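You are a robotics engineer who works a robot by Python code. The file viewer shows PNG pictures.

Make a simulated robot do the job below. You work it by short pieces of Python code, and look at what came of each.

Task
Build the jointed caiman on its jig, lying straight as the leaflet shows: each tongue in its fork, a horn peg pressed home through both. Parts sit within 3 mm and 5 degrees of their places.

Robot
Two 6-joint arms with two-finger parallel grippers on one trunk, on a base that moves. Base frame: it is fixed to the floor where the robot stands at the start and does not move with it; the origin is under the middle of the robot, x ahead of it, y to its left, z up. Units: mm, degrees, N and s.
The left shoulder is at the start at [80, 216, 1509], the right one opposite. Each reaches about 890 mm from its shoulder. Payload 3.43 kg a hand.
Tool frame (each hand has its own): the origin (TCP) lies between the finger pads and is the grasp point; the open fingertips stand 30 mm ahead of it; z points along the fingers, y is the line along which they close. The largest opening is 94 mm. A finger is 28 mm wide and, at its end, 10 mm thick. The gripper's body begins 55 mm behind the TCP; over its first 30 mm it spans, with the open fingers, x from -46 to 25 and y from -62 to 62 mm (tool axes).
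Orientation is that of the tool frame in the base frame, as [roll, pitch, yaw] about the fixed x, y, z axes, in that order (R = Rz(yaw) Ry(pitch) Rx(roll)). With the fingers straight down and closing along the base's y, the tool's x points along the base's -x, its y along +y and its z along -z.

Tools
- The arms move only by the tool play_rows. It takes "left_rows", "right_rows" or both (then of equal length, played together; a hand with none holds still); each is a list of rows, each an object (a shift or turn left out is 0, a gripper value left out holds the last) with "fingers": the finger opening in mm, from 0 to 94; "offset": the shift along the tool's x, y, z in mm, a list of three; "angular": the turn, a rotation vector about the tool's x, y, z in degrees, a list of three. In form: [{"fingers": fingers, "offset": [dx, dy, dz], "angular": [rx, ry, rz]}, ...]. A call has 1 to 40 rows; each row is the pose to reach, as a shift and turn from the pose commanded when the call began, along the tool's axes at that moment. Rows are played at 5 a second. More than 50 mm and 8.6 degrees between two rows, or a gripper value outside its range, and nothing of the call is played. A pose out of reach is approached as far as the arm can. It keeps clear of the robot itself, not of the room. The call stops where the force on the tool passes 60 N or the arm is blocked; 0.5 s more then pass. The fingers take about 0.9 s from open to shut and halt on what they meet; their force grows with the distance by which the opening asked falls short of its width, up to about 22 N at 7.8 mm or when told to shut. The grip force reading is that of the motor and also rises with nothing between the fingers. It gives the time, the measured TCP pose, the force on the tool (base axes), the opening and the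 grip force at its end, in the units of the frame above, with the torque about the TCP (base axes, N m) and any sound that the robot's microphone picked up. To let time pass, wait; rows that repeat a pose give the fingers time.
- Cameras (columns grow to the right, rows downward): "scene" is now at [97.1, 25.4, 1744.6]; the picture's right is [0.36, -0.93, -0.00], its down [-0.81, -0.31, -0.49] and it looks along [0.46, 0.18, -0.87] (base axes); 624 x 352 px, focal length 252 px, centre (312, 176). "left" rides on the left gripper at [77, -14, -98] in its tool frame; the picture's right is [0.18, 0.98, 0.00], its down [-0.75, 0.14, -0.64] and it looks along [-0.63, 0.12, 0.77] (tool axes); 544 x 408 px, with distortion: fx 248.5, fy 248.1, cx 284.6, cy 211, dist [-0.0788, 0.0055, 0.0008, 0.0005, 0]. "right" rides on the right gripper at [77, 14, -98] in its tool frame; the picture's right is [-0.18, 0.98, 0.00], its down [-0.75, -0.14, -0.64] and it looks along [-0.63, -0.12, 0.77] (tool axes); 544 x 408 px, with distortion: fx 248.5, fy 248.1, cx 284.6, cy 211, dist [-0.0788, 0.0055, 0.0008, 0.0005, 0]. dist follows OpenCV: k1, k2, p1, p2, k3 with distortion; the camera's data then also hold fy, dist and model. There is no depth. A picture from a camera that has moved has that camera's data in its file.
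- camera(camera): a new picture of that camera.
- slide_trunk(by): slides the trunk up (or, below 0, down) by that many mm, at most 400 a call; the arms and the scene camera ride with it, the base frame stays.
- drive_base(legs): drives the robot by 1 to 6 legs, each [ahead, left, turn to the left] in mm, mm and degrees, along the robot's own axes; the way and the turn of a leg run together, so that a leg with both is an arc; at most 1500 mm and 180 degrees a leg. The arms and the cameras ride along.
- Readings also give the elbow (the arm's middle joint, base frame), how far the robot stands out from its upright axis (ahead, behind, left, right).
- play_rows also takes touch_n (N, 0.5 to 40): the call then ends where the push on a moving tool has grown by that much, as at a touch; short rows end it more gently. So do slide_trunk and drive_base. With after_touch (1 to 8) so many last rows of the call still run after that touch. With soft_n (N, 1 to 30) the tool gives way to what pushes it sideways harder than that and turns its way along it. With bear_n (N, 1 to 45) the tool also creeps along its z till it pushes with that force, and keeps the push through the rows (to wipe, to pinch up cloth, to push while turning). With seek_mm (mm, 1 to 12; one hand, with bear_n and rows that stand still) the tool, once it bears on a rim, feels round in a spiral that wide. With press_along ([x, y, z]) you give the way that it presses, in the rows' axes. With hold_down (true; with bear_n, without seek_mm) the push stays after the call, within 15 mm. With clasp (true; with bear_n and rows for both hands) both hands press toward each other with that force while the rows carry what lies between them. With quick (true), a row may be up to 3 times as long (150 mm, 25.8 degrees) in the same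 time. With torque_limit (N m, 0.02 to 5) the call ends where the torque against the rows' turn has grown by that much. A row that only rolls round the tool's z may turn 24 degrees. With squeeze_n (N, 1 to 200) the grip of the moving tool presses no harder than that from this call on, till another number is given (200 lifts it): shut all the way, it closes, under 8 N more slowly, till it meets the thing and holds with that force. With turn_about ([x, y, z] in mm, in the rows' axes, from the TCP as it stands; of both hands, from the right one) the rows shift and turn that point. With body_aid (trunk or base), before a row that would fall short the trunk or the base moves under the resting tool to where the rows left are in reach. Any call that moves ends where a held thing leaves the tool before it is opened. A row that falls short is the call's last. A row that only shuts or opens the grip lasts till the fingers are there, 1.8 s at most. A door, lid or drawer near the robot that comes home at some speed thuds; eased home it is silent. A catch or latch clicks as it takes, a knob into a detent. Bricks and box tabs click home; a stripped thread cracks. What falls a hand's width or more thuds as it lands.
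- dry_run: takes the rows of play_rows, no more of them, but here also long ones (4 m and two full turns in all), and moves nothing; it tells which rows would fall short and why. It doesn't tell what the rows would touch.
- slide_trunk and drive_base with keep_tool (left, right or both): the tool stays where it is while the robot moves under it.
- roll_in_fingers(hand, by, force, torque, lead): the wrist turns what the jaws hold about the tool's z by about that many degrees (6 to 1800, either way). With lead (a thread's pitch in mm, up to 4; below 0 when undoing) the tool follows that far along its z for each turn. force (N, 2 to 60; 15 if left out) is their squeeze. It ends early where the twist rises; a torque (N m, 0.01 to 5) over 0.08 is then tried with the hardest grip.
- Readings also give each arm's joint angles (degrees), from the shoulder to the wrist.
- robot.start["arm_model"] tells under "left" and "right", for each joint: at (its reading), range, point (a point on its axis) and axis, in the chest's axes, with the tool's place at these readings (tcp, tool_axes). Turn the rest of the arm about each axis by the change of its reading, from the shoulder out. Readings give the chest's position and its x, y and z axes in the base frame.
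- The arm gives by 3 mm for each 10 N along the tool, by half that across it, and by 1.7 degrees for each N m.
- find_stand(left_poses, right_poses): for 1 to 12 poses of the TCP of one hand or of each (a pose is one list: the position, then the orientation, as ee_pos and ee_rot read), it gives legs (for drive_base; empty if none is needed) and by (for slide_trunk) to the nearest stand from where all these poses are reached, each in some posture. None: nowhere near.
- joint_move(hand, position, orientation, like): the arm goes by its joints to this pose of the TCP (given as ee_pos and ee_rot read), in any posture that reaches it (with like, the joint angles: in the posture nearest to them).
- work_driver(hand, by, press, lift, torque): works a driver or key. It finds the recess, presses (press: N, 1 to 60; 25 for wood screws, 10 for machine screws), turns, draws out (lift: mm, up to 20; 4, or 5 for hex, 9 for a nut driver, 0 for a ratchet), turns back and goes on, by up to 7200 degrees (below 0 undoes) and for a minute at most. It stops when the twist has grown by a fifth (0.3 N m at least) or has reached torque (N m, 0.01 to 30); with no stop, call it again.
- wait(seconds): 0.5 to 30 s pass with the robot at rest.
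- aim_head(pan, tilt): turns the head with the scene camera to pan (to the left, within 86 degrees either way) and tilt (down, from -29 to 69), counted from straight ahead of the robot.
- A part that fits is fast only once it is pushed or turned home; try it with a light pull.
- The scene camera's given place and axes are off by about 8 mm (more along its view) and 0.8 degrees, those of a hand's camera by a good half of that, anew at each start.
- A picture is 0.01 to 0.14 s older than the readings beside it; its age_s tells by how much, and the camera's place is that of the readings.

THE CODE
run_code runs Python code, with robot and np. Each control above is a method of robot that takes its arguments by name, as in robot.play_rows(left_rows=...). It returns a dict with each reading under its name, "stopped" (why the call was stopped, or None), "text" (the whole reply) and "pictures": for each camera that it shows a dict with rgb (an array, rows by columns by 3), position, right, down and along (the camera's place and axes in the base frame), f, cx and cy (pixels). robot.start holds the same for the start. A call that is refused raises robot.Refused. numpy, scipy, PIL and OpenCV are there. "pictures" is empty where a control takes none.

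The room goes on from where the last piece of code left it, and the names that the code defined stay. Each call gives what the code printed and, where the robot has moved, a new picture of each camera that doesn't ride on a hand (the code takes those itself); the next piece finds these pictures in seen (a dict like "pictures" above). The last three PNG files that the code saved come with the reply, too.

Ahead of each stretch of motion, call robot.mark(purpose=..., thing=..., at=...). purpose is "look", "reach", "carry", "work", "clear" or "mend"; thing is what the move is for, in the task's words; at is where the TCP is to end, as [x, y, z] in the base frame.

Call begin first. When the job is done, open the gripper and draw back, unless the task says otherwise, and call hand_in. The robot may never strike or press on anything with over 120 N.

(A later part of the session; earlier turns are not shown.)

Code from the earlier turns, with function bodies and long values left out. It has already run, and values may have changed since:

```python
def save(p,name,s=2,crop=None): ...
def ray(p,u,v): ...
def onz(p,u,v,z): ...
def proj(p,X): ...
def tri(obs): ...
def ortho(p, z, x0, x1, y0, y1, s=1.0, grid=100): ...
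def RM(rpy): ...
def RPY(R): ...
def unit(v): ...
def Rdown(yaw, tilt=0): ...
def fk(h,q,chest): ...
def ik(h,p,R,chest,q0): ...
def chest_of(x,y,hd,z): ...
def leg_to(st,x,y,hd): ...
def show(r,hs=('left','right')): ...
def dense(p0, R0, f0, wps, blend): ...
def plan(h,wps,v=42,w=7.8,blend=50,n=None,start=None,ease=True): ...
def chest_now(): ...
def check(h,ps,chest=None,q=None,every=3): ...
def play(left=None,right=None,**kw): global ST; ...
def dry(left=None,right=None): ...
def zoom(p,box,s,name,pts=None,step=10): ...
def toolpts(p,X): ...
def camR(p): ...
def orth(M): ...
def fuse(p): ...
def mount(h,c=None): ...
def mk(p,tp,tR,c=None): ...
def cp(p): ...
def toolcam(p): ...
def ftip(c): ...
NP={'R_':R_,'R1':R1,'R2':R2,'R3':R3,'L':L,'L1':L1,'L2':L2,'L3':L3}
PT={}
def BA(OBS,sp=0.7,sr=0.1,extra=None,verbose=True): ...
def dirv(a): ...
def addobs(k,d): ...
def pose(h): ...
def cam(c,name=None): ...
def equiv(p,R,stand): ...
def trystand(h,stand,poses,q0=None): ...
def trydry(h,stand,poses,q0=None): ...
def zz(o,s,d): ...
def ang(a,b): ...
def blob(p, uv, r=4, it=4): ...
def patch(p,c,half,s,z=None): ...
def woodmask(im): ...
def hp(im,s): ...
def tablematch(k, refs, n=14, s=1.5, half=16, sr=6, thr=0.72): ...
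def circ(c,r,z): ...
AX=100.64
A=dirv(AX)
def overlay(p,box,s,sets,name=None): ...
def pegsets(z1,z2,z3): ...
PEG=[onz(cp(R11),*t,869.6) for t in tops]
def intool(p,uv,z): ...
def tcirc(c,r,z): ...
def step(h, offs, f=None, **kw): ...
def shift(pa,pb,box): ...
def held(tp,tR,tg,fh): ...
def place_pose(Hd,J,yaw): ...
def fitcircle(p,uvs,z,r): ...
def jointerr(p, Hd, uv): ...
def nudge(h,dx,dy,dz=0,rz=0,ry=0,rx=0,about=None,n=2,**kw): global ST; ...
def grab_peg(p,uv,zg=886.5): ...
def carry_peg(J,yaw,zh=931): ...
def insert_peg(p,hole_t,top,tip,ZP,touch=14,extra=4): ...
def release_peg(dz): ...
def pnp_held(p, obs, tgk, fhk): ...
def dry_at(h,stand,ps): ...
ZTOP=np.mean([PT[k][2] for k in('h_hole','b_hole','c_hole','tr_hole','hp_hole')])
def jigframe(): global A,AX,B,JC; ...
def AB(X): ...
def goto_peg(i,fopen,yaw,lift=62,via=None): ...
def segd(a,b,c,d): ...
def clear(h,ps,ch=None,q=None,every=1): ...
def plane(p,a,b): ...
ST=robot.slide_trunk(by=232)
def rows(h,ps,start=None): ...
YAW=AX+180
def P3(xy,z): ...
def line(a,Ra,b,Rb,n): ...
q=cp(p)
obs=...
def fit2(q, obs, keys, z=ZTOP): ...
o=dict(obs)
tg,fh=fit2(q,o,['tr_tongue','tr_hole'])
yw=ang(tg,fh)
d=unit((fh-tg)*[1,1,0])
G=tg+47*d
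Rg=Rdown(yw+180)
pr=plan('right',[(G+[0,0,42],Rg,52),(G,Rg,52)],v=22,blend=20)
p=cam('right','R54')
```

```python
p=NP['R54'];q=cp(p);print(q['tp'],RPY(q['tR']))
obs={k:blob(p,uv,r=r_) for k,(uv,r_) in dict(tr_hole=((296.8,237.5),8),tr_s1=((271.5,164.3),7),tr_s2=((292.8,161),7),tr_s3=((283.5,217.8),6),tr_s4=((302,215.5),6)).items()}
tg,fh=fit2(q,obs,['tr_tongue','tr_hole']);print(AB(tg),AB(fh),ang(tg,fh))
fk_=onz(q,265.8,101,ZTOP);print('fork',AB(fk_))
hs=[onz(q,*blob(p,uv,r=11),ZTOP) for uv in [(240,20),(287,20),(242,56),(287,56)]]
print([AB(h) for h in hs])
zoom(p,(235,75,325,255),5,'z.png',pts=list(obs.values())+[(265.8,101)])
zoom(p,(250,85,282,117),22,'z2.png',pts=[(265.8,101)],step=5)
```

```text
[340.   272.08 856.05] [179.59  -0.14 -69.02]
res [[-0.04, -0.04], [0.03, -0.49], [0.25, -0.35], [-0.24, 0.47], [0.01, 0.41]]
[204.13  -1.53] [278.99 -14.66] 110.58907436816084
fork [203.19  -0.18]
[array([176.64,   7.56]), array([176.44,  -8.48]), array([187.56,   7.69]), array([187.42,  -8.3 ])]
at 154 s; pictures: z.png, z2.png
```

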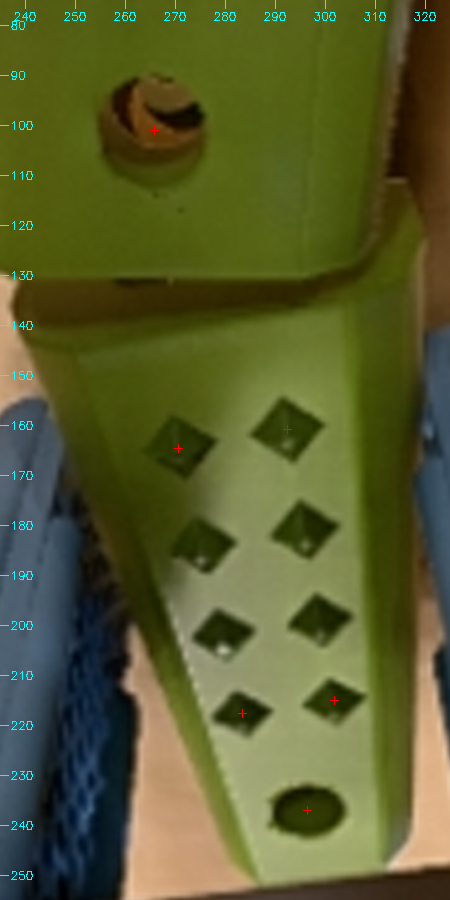

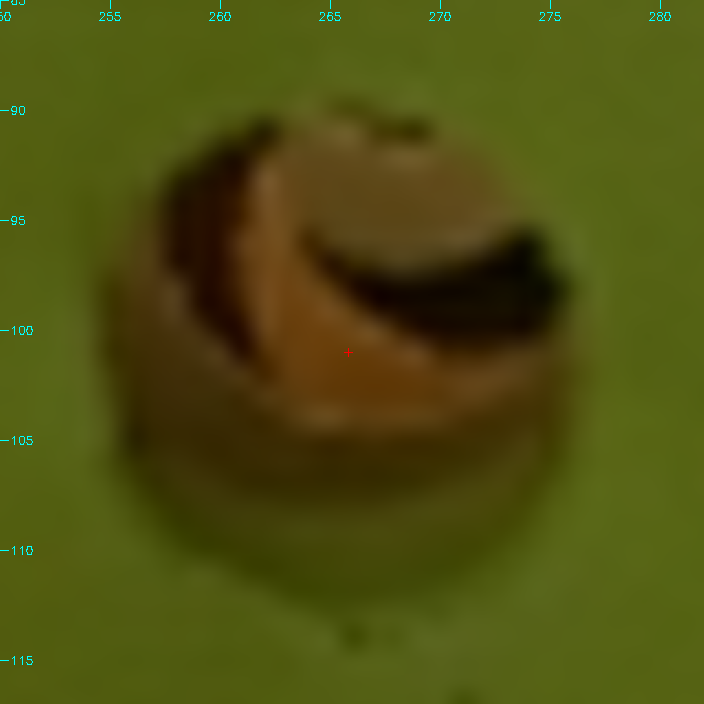

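```python
tp,tR=pose('right');dth=AX-ang(tg,fh);Rz=RM([0,0,dth])
T=fk_+Rz@(tp-tg);T[2]=tp[2]
ps=[]
for k in (0.12,0.35,0.6,0.82,0.95,1):
    Rk=RM([0,0,dth*k]);Pk=tg+(fk_-tg)*k+Rk@(tp-tg);Pk[2]=tp[2];ps.append((Pk,Rk@tR,0))
robot.mark(purpose="mend",thing="tail root",at=list(T))
play(right=ps,touch_n=10)
p=cam('right','R55');save(p,'r.png',2)
```

```text
t 155.5 stopped: None base [101.6, 111.8, 56.7] chest z 1504.0
right [347.7, 275.5, 857.5] [180.0, 0.0, -79.2] F [0.7, -0.6, 1.1] T [0.02, 0.05, 0.01] open 36.1 grip 6.4 q [-27.0, -20.7, 0.0, 100.9, 0.1, -80.2, -17.2] elbow [318.5, -31.0, 1151.4]
>> right joints allow a turn about the tool's z of: [190.0, -150.0]
at 156 s; pictures: scene, r.png
```

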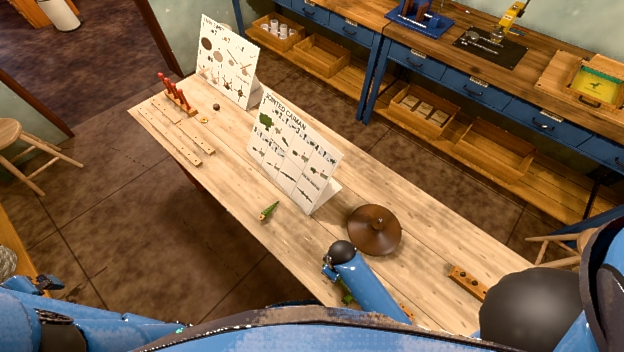

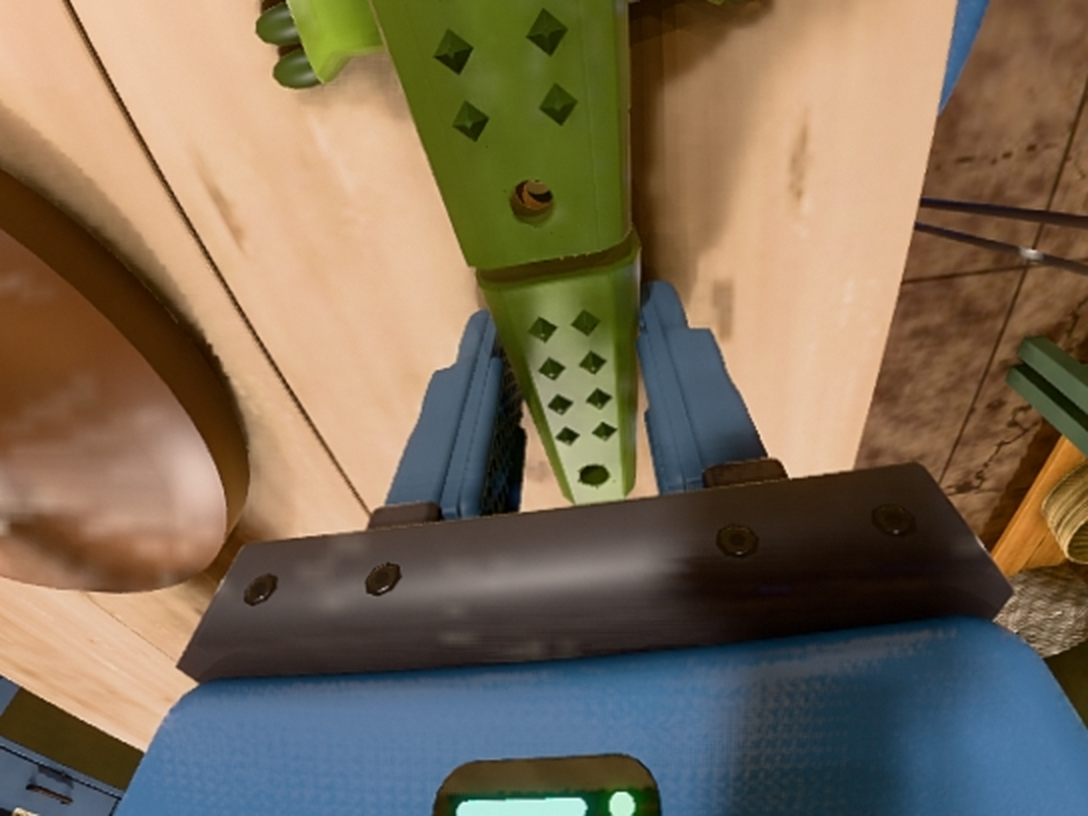

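```python
p=NP['R55'];q=cp(p);print(q['tp'],RPY(q['tR']))
obs={k:blob(p,uv,r=r_) for k,(uv,r_) in dict(tr_hole=((296.8,237.5),8),tr_s1=((271.5,164.3),7),tr_s2=((292.8,161),7),tr_s3=((283.5,217.8),6),tr_s4=((302,215.5),6)).items()}
tg,fh=fit2(q,obs,['tr_tongue','tr_hole']);print(AB(tg),AB(fh),ang(tg,fh))
fk_=onz(q,265.9,100.6,ZTOP);print('fork',AB(fk_))
hs=[onz(q,*blob(p,uv,r=11),ZTOP) for uv in [(226,26),(273,16),(235,60),(279,52)]]
print([AB(h) for h in hs])
zoom(p,(250,85,282,117),22,'z2.png',pts=[(265.9,100.6)],step=5)
print(intool(p,(265.9,100.6),q['tp'][2]-ZTOP), q['tR'].T@(tg-q['tp']))
```

```text
[348.31 274.97 857.22] [179.86  -0.02 -79.19]
res [[0.05, -0.43], [-0.34, -0.05], [0.32, -0.12], [-0.17, 0.32], [0.14, 0.28]]
[205.56  -0.8 ] [281.56  -0.45] 100.37563498794195
fork [203.7    0.33]
[array([176.64,   8.08]), array([176.68,  -8.11]), array([187.63,   8.16]), array([187.83,  -7.91])]
[46.73 -1.08  5.06] [44.86  0.05  5.08]
at 156 s; pictures: z2.png
```

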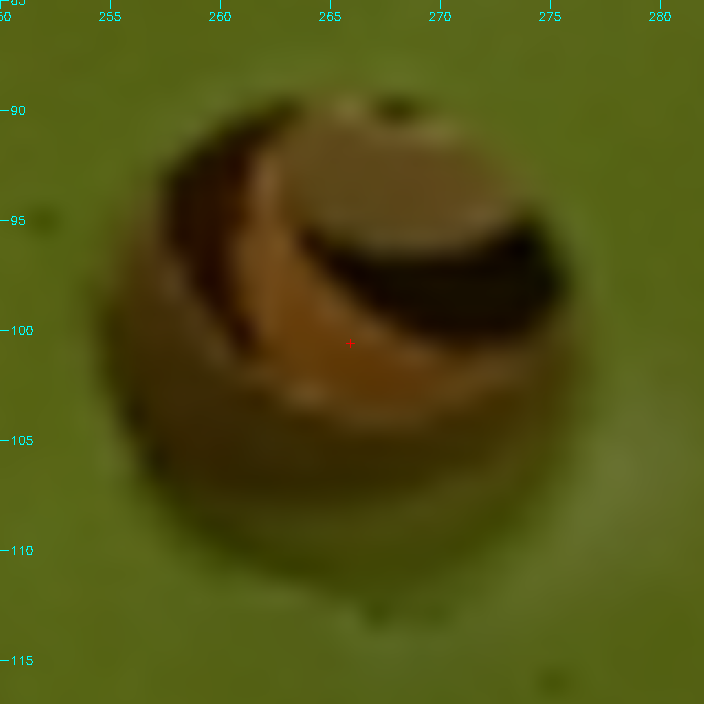

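```python
robot.mark(purpose="mend",thing="tail root",at=list(q['tp']+q['tR']@[1.1,-1.2,0]))
nudge('right',1.1,-1.2,0.3,touch_n=8)
p=cam('right','R56');q=cp(p)
hs=[onz(q,*blob(p,uv,r=11),ZTOP) for uv in [(228,28),(275,18),(237,62),(281,54)]]
print([AB(h) for h in hs])
zoom(p,(250,85,286,121),20,'z2.png',step=5);save(p,'r.png',2)
```

```text
t 156.4 stopped: None base [101.6, 111.8, 56.7] chest z 1504.0
right [348.6, 272.9, 855.9] [179.7, 0.0, -79.1] F [-0.4, 0.1, 0.7] T [0.0, 0.03, 0.01] open 36.1 grip 6.8 q [-26.5, -20.8, 0.0, 100.9, 0.2, -80.2, -17.6] elbow [316.3, -30.3, 1153.3]
>> right joints allow a turn about the tool's z of: [190.0, -150.0]
[array([176.07,   7.59]), array([176.07,  -8.44]), array([186.9 ,   7.71]), array([187.09,  -8.28])]
at 156 s; pictures: scene, z2.png, r.png
```

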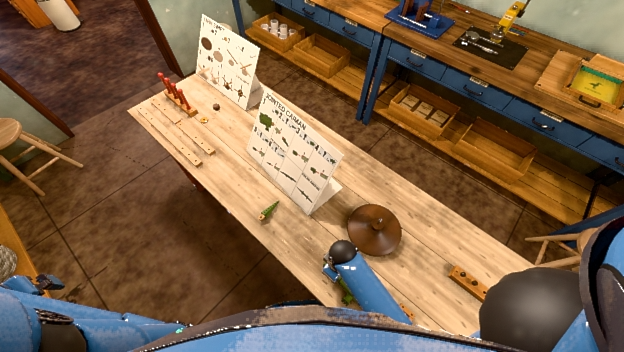

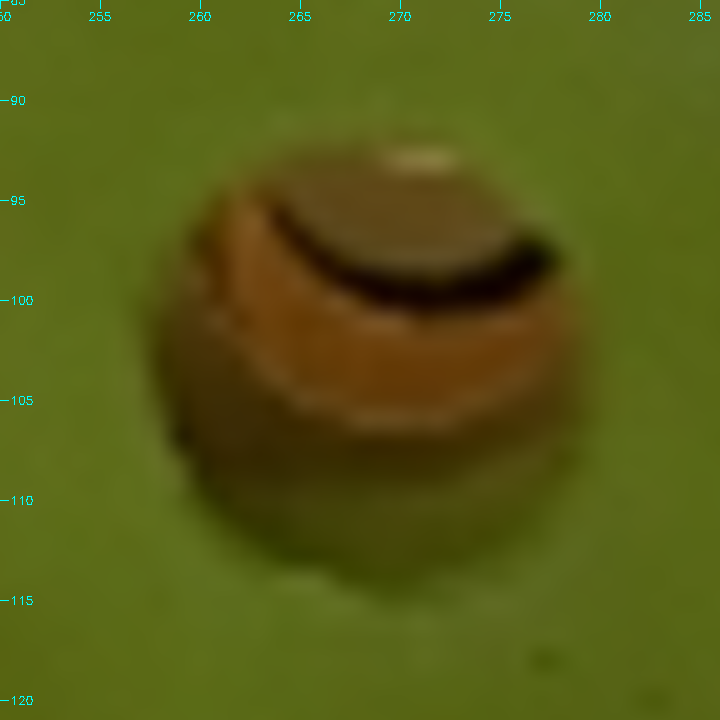

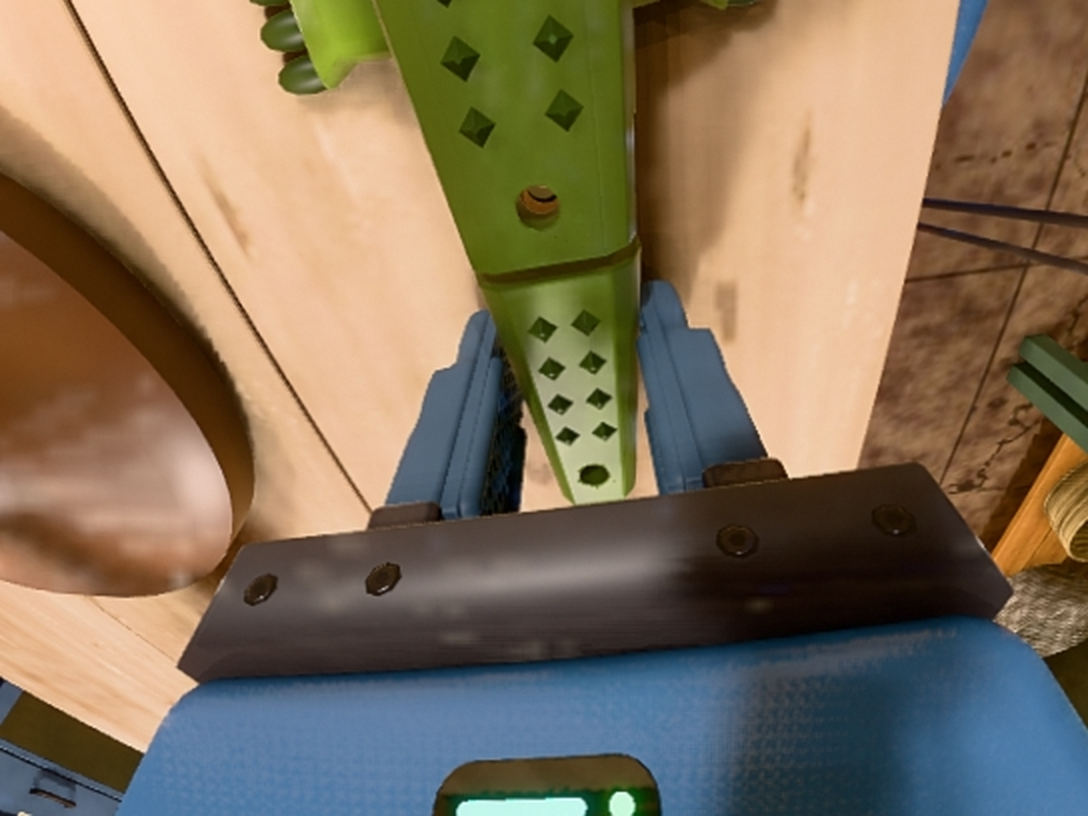

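```python
p0,R0=pose('right');up=p0+[0,0,76]
robot.mark(purpose="clear",thing="tail root",at=list(up))
play(right=[(p0,R0,50)]+plan('right',[(up,R0,50)],v=34))
p=cam('right','R57');save(p,'r.png',2)
```

```text
t 158.6 stopped: None base [101.6, 111.8, 56.7] chest z 1504.0
right [350.8, 274.1, 931.8] [179.7, 0.1, -79.1] F [-0.4, 1.0, -0.3] T [0.01, 0.02, 0.02] open 49.9 grip 0.0 q [-26.5, -23.0, 0.0, 116.1, 0.2, -93.1, -17.5] elbow [310.5, -44.6, 1153.5]
>> right joints allow a turn about the tool's z of: [190.0, -150.0]
at 159 s; pictures: scene, r.png
```

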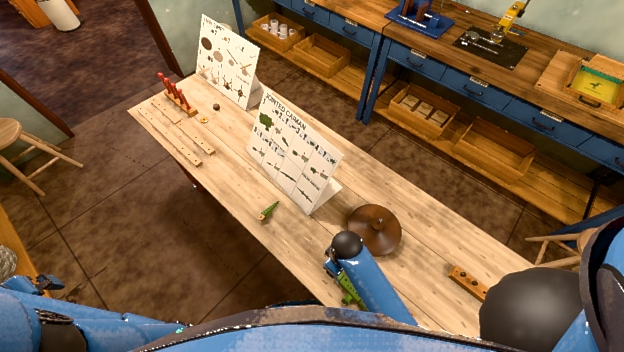

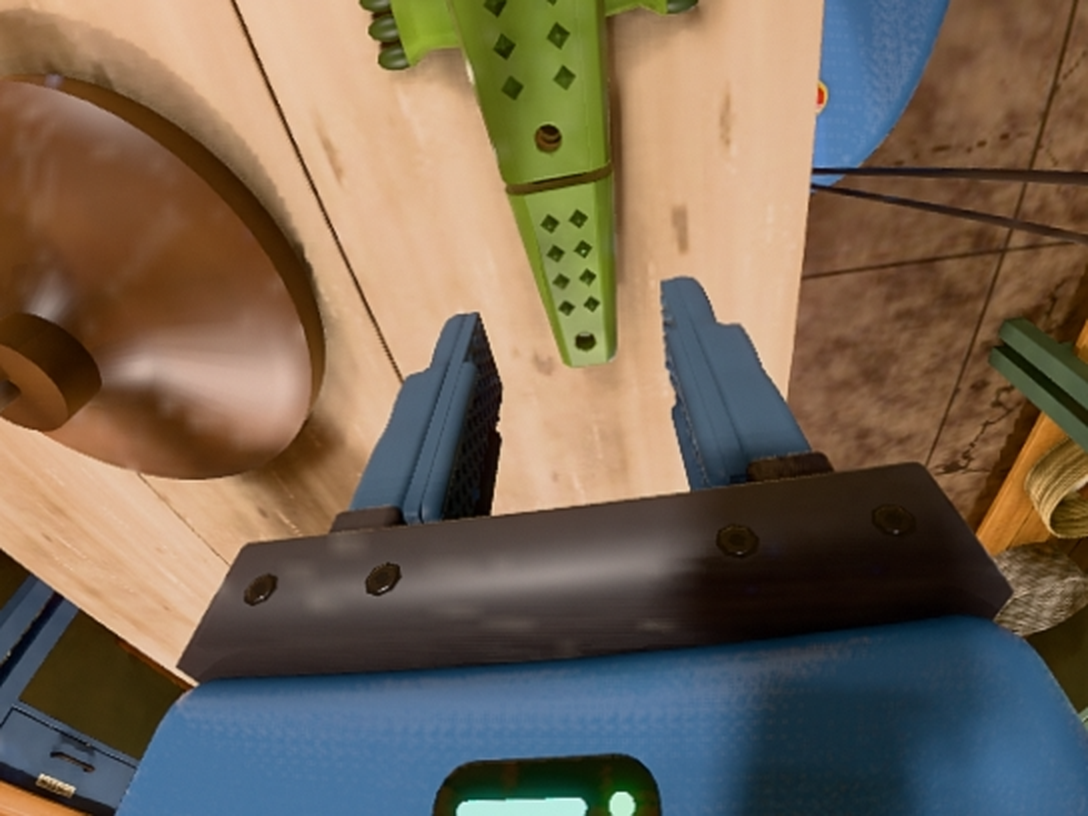

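```python
p=NP['R57'];q=cp(p)
for uv in [(273.8,68.8),(292.5,170.3)]: print(AB(onz(q,*blob(p,uv,r=7),ZTOP)))
leg=leg_to(ST,18,300,27.5);print(leg)
robot.mark(purpose="reach",thing="horn peg",at=[float(PEG[1][0]),float(PEG[1][1]),914.])
ST=robot.drive_base(legs=[leg]);show(ST)
p=cam('right','R58');save(p,'r.png',2)
```

```text
[202.31   1.  ]
[279.18   1.3 ]
[64.84458538498279, 197.821410421857, -29.200000000000003]
t 161.0 stopped: None base [17.5, 305.3, 27.4] chest z 1504.3
left [-74.5, 904.1, 1136.0] [169.7, 20.8, -108.2] F [-0.3, -0.4, -0.2] T [-0.01, 0.0, -0.03] open 94.2 grip 0.1 q [72.3, -0.6, 0.0, 132.5, 0.4, -108.8, -25.9] elbow [-18.0, 564.7, 1140.3]
right [309.0, 321.9, 931.2] [179.9, 0.1, -108.5] F [0.1, 0.5, -0.7] T [-0.01, 0.01, 0.02] open 49.9 grip 0.0 q [-26.5, -22.9, 0.0, 116.1, 0.2, -93.1, -17.5] elbow [124.8, 62.1, 1158.2]
at 161 s; pictures: scene, r.png
```

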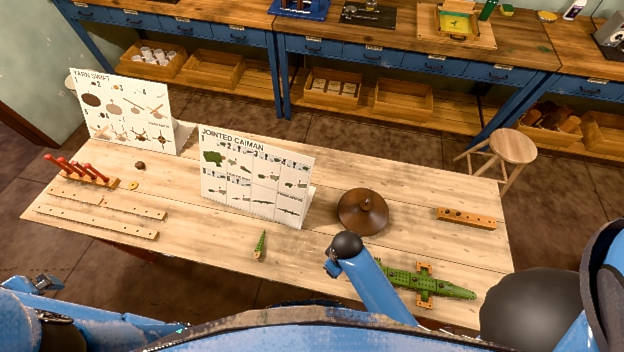

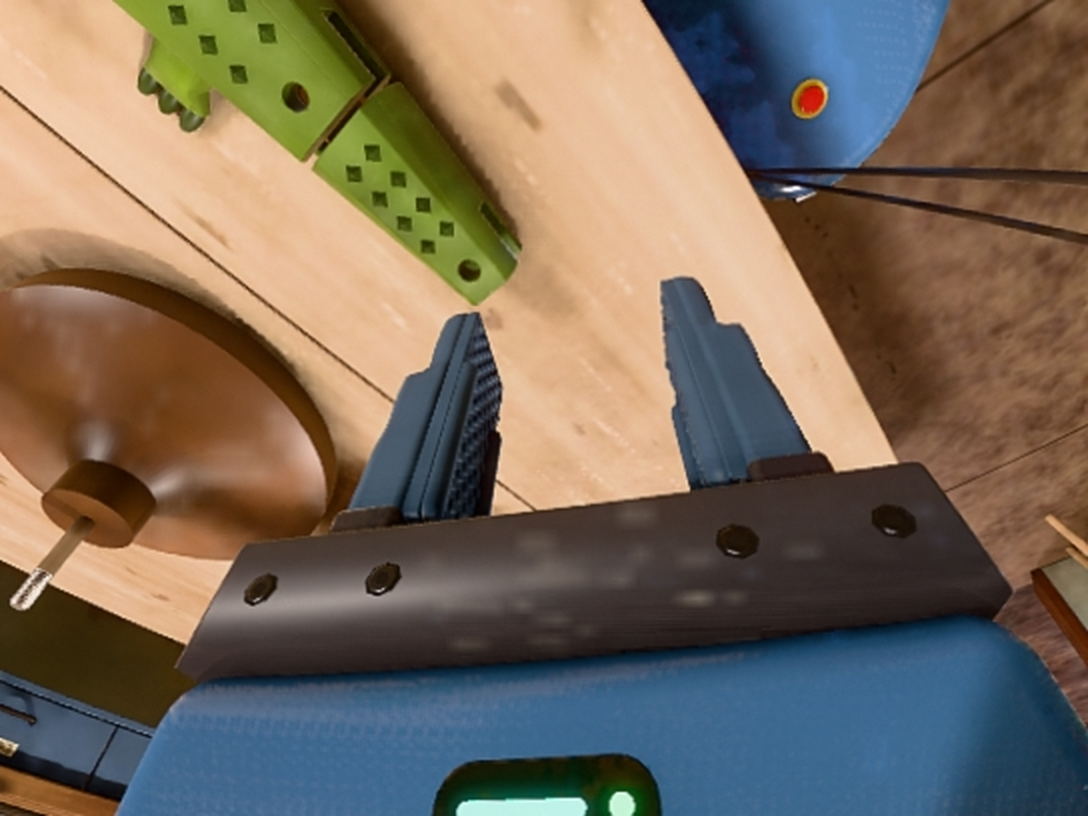

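```python
p0,R0=pose('right');pre=np.array([PEG[1][0],PEG[1][1],914.])
pr=plan('right',[(pre+[-30,28,14],Rdown(YAW),32),(pre,Rdown(YAW),32)],v=44,blend=20)
clear('right',pr,every=3);t=robot.dry_run(right_rows=rows('right',pr))['text'];print(t);assert 'every row' in t
robot.mark(purpose="reach",thing="horn peg",at=list(pre));play(right=pr,squeeze_n=200)
p=cam('right','R59');save(p,'r.png',2);q=cp(p)
uv=proj(q,PEG[1])[0];print(uv)
zoom(p,(int(uv[0])-25,int(uv[1])-25,int(uv[0])+25,int(uv[1])+35),14,'z.png',pts=[uv],step=5)
```

```text
0 [319. 314. 931.] q [-23. -23.   0. 116.   0. -93. -22.] err 0.0 elbow [ 117.   67. 1157.] leaflet 255/197/171 spindle 196
3 [406. 231. 930.] q [  7. -19.   0. 113.   0. -94. -59.] err 0.0 elbow [ 106.  122. 1150.] leaflet 269/244/218 spindle 122
6 [500. 142. 929.] q [ 29.  -7.   0. 102.   0. -96. -89.] err 0.0 elbow [ 180.  151. 1140.] leaflet 324/321/304 spindle 119
9 [595.  52. 929.] q [  41.   10.    0.   82.    0.  -93. -109.] err 0.0 elbow [ 285.  127. 1155.] leaflet 389/418/399 spindle 198
12 [680. -29. 918.] q [  47.   31.    0.   49.    0.  -80. -121.] err 0.0 elbow [ 392.   76. 1214.] leaflet 429/514/490 spindle 297
13 [688. -36. 914.] q [  48.   34.    0.   43.    0.  -77. -121.] err 0.0 elbow [ 405.   69. 1226.] leaflet 434/522/499 spindle 306
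every row is in reach
t 164.7 stopped: None base [17.5, 305.0, 27.4] chest z 1503.5
right [691.6, -38.1, 913.1] [-179.9, 0.1, -79.2] F [-0.1, 0.3, -0.1] T [-0.01, 0.0, -0.01] open 31.9 grip 0.2 q [47.9, 34.5, 0.0, 42.7, 0.2, -77.0, -121.4] elbow [406.7, 68.0, 1226.7]
>> right joints allow a turn about the tool's z of: [290.0, -50.0]
[292.53 160.42]
at 165 s; pictures: scene, r.png, z.png
```

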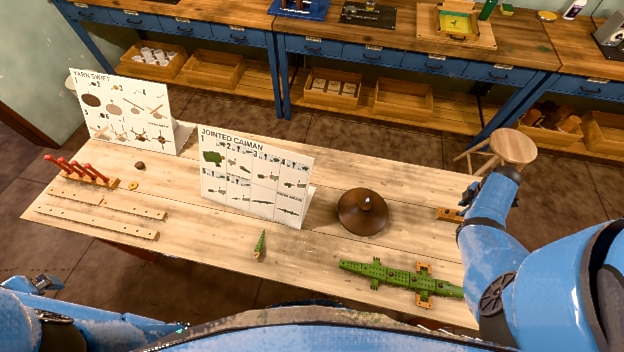

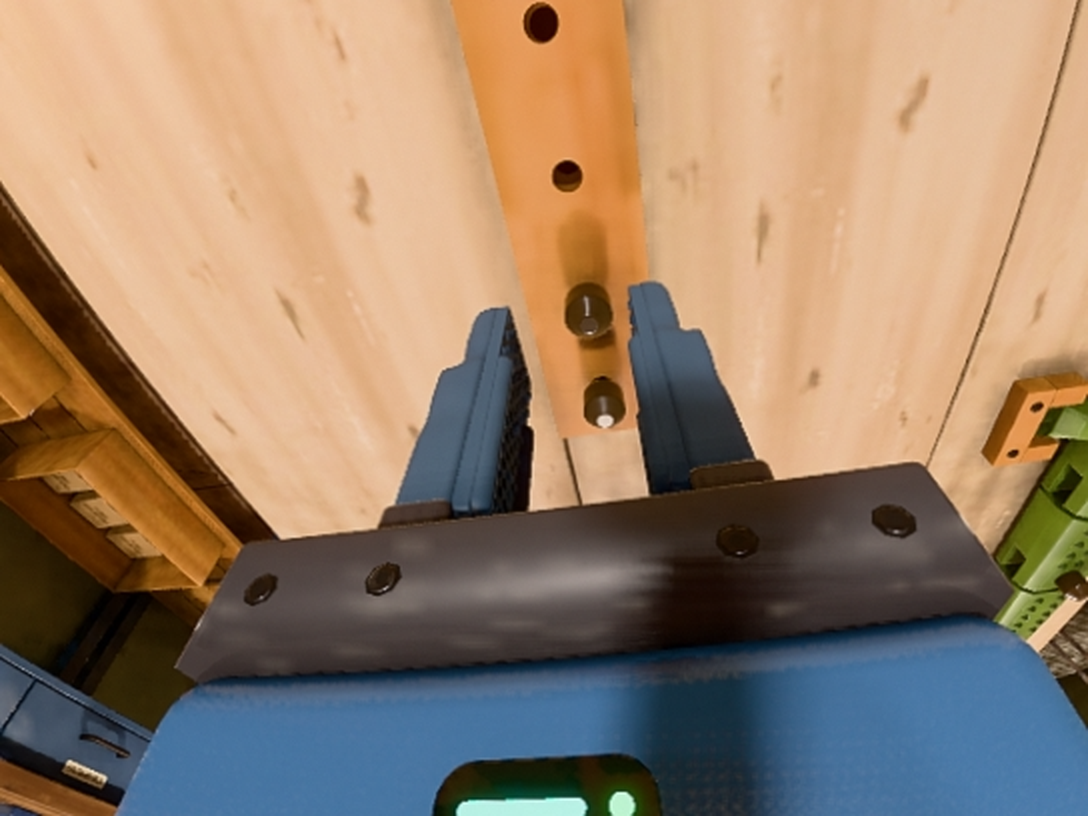

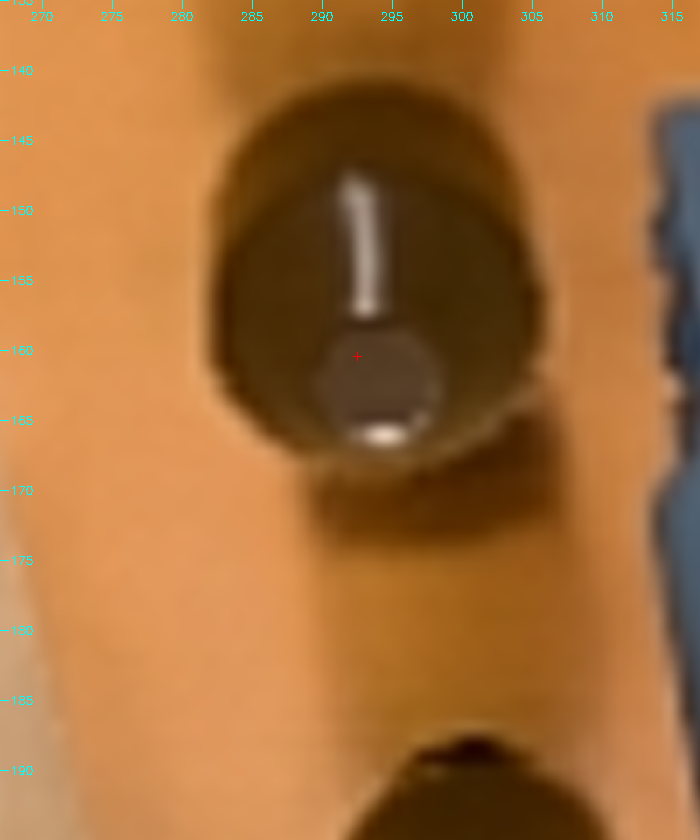

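```python
G=onz(q,294.2,162.3,869.6);G[2]=889.8;print(G,q['tp'])
t=robot.dry_run(right_rows=rows('right',plan('right',[(G,Rdown(YAW),27)],v=16)))['text'];print(t);assert 'every row' in t
G=grab_peg(p,(294.2,162.3),889.8)
p=cam('right','R60');save(p,'r.png',2);print(fuse(p)[0])
zoom(p,(255,140,315,215),11,'z.png',step=5)
```

```text
[686.6  -34.52 889.8 ] [690.82 -37.63 913.58]
every row is in reach
peg [686.6  -34.52 889.8 ]
t 166.7 stopped: None base [17.6, 305.0, 27.4] chest z 1503.5
right [684.2, -33.5, 889.4] [180.0, 0.1, -79.2] F [0.4, 0.1, -0.4] T [0.01, 0.05, 0.0] open 14.6 grip 21.8 q [47.7, 35.4, 0.0, 36.5, 0.2, -71.8, -121.2] elbow [411.1, 67.6, 1232.2]
>> right joints allow a turn about the tool's z of: [290.0, -50.0]
[684.49 -33.59 889.99]
at 167 s; pictures: scene, r.png, z.png
```

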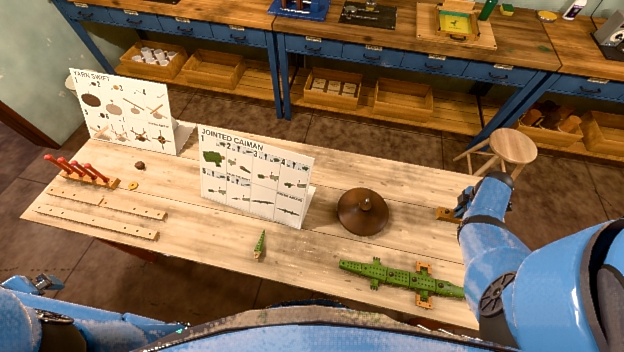

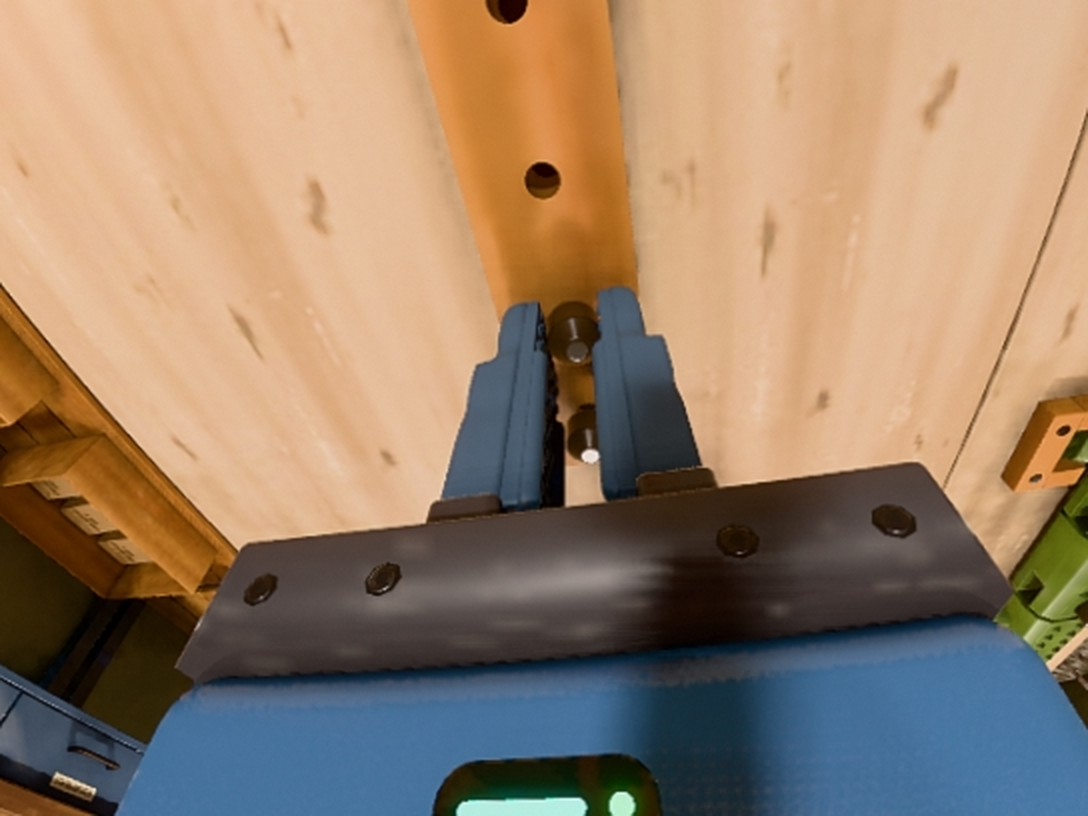

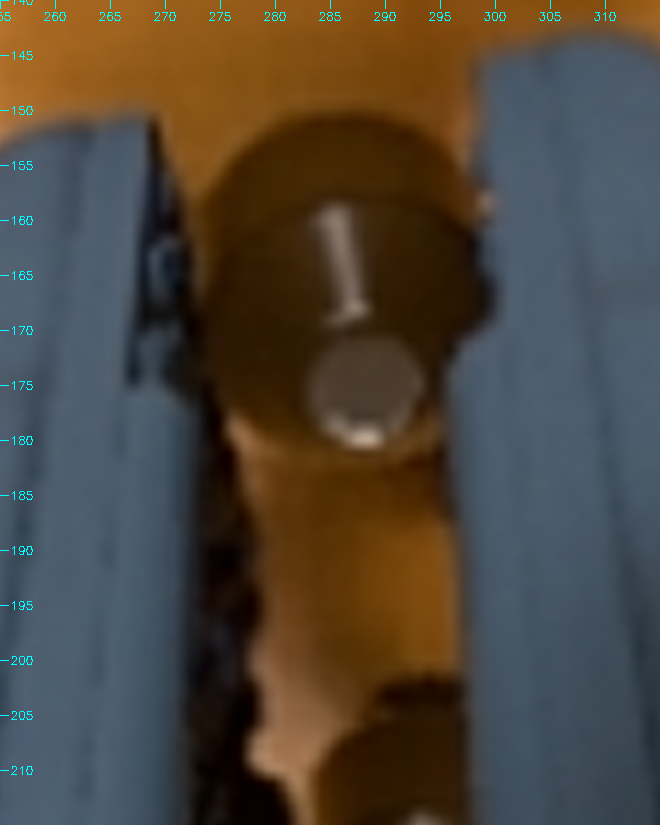

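```python
ZP=fuse(p)[0][2]-869.6;print(ZP,intool(p,(288.3,175.4),ZP))
J4=(JC+202*A)
carry_peg(J4,YAW,935)
p=cam('right','R61');save(p,'r.png',2);print(fuse(p)[0])
zoom(p,(255,105,315,190),11,'z.png',step=5)
```

```text
20.389358277507768 [ 1.57  0.42 20.39]
0 p [684. -34. 900.] q [  48.   34.    0.   40.    0.  -74. -121.] err 0.0 elbow [ 407.   69. 1226.] wrist [ 685.  -34. 1105.]
5 p [569.  58. 945.] q [  41.    6.    0.   91.    0.  -97. -114.] err 0.0 elbow [ 259.  133. 1147.] wrist [ 570.   58. 1150.]
10 p [418. 180. 944.] q [ 20. -19.   0. 116.   0. -97. -93.] err 0.0 elbow [ 101.  140. 1150.] wrist [ 418.  180. 1149.]
13 p [358. 228. 935.] q [  3. -27.   0. 119.   0. -92. -77.] err 0.0 elbow [  67.   97. 1163.] wrist [ 358.  227. 1140.]
every row is in reach
t 170.0 stopped: None base [17.6, 305.0, 27.4] chest z 1503.5
right [358.0, 227.6, 936.1] [179.9, 0.0, -79.7] F [-0.1, -0.1, 1.1] T [0.01, 0.01, -0.05] open 14.5 grip 22.0 q [2.8, -26.6, 0.0, 119.3, 0.1, -92.8, -75.7] elbow [68.9, 92.7, 1165.3]
>> right joints allow a turn about the tool's z of: [240.0, -90.0]
[358.59 227.94 935.97]
at 170 s; pictures: scene, r.png, z.png
```

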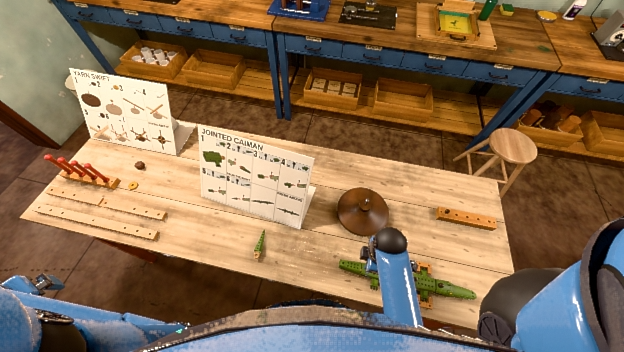

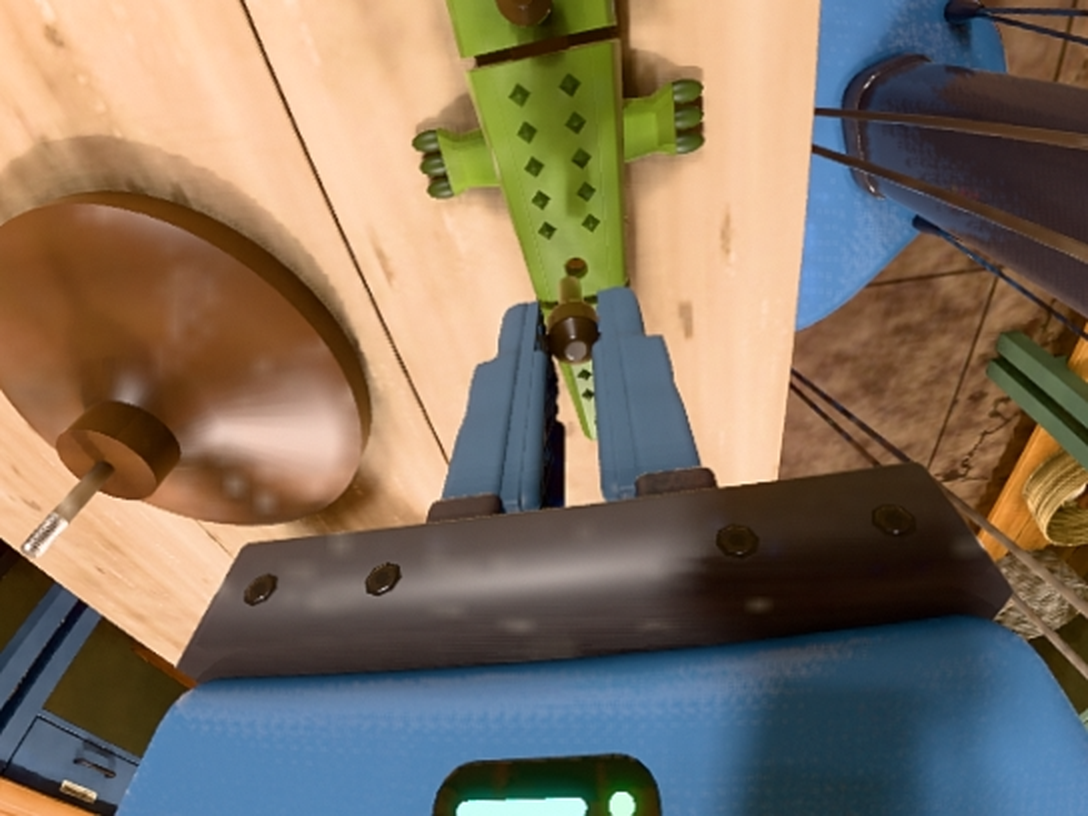

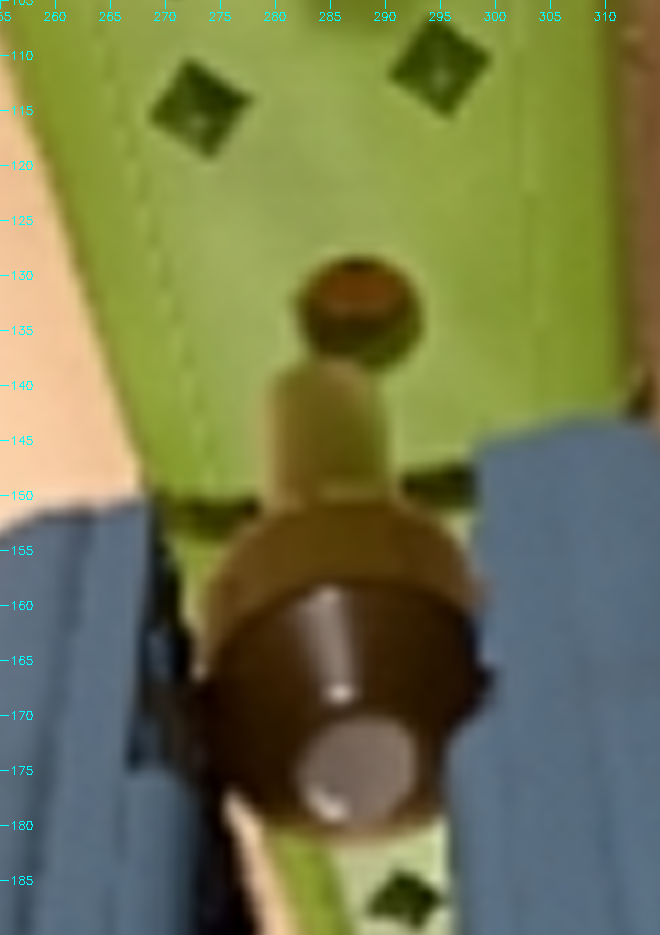

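```python
tp,tR=pose('right')
top=intool(p,(287.5,175.0),ZP);tip=intool(p,(284.6,140.5),ZP+47.5);hole=intool(p,(287.6,133.6),tp[2]-ZTOP)
print(top,tip,hole,AB(tp+tR@hole))
q=cp(p);print([AB(onz(q,*blob(p,uv,r=5),ZTOP)) for uv in [(259.5,47.5),(284.5,42.5),(273.3,115),(295,111)]])
```

```text
[ 1.91  0.03 20.39] [ 1.56 -1.57 67.89] [-0.24  0.45 83.81] [202.62  -0.15]
[array([142.54,   6.82]), array([142.92,  -8.89]), array([186.51,   7.55]), array([186.69,  -8.36])]
at 170 s; pictures: none, as the robot has not moved
```

```python
T=insert_peg(p,hole,top,tip,ZP,touch=20,extra=6)
p=cam('right','R62');save(p,'r.png',2);print(fuse(p)[0])
zoom(p,(240,120,330,215),9,'z.png',step=5)
```

```text
home [357.24 229.85 887.14]
t 172.9 stopped: None base [17.5, 305.0, 27.4] chest z 1503.9
right [357.4, 230.7, 887.6] [-179.9, -0.3, -79.6] F [0.9, -2.5, 16.4] T [-0.08, -0.01, -0.02] open 14.7 grip 22.3 q [1.8, -25.4, 0.0, 109.5, -0.3, -84.1, -74.7] elbow [77.1, 94.3, 1164.1]
>> right joints allow a turn about the tool's z of: [240.0, -90.0]
>> heard: snap
[357.34 230.45 887.28]
at 173 s; pictures: scene, r.png, z.png
```

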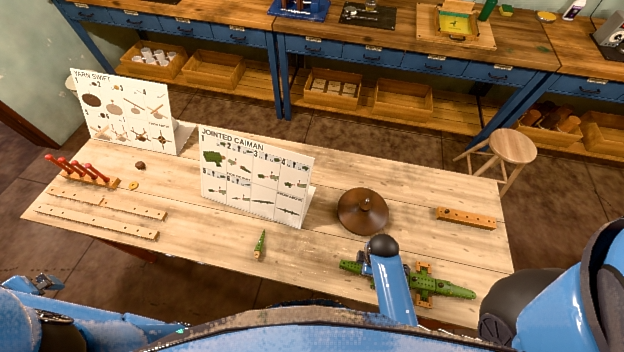

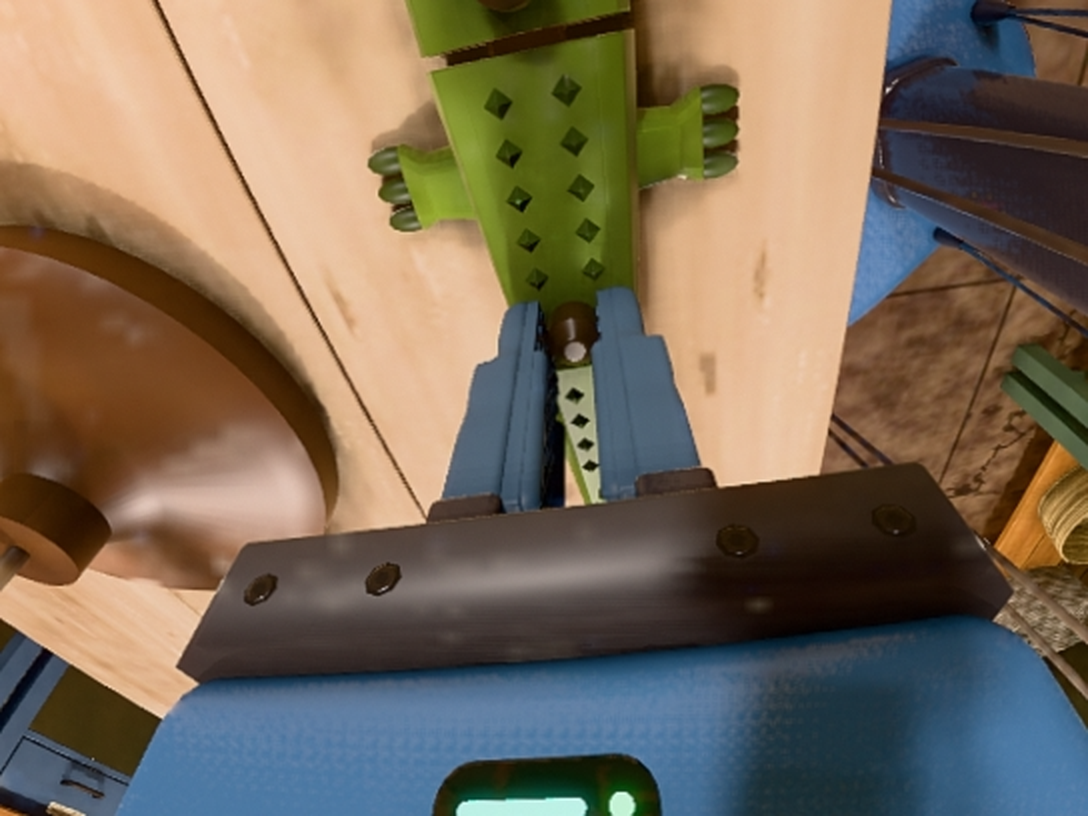

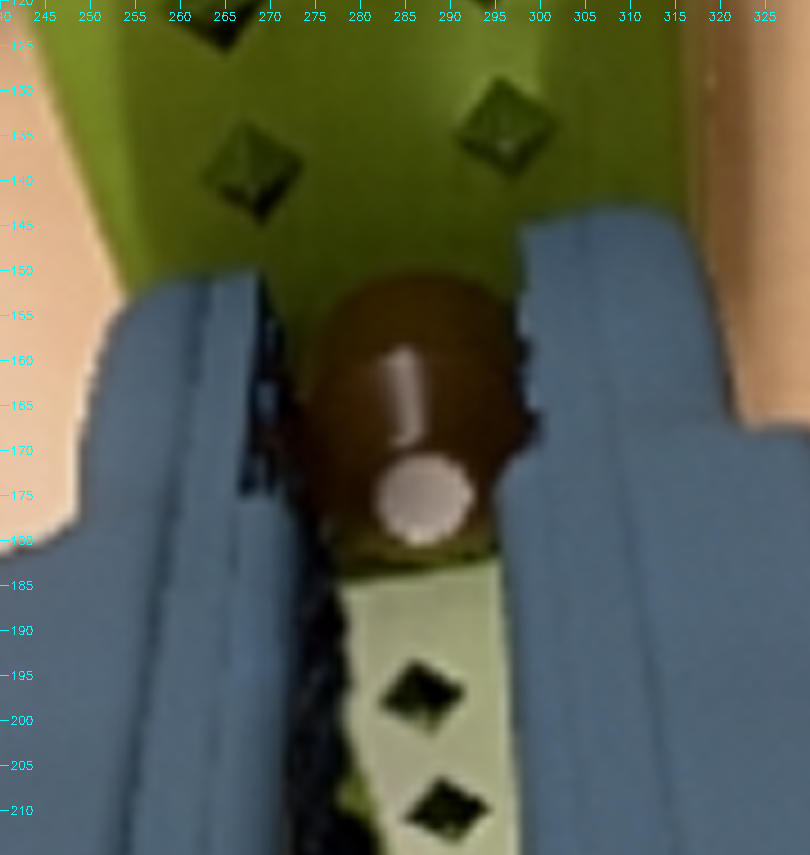

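```python
q=cp(p);print([AB(onz(q,*blob(p,uv,r=r_),ZTOP)) for uv,r_ in [((249,51.5),8),((283,45),8),((268,139),6),((296.3,134.3),6),((287,197.3),5),((295,232.5),4)]])
robot.mark(purpose="work",thing="horn peg",at=list(q['tp']+[0,0,2]))
nudge('right',0,0,-7.6,n=3)
p=cam('right','R63');save(p,'r.png',2);print(fuse(p)[0])
zoom(p,(240,120,330,215),9,'z.png',step=5)
```

```text
[array([142.66,   6.81]), array([142.9 ,  -8.88]), array([187.45,   7.28]), array([187.55,  -8.32]), array([228.52,   4.65]), array([261.79,   4.64])]
t 173.9 stopped: None base [17.6, 305.1, 27.4] chest z 1503.3
right [355.9, 229.9, 887.4] [-179.9, -0.1, -79.6] F [0.5, 0.1, -0.9] T [0.01, -0.02, 0.03] open 14.7 grip 21.6 q [1.9, -25.7, 0.0, 110.0, -0.1, -84.3, -74.9] elbow [76.0, 96.1, 1160.4]
>> right joints allow a turn about the tool's z of: [240.0, -90.0]
[357.09 229.83 887.84]
at 174 s; pictures: scene, r.png, z.png
```

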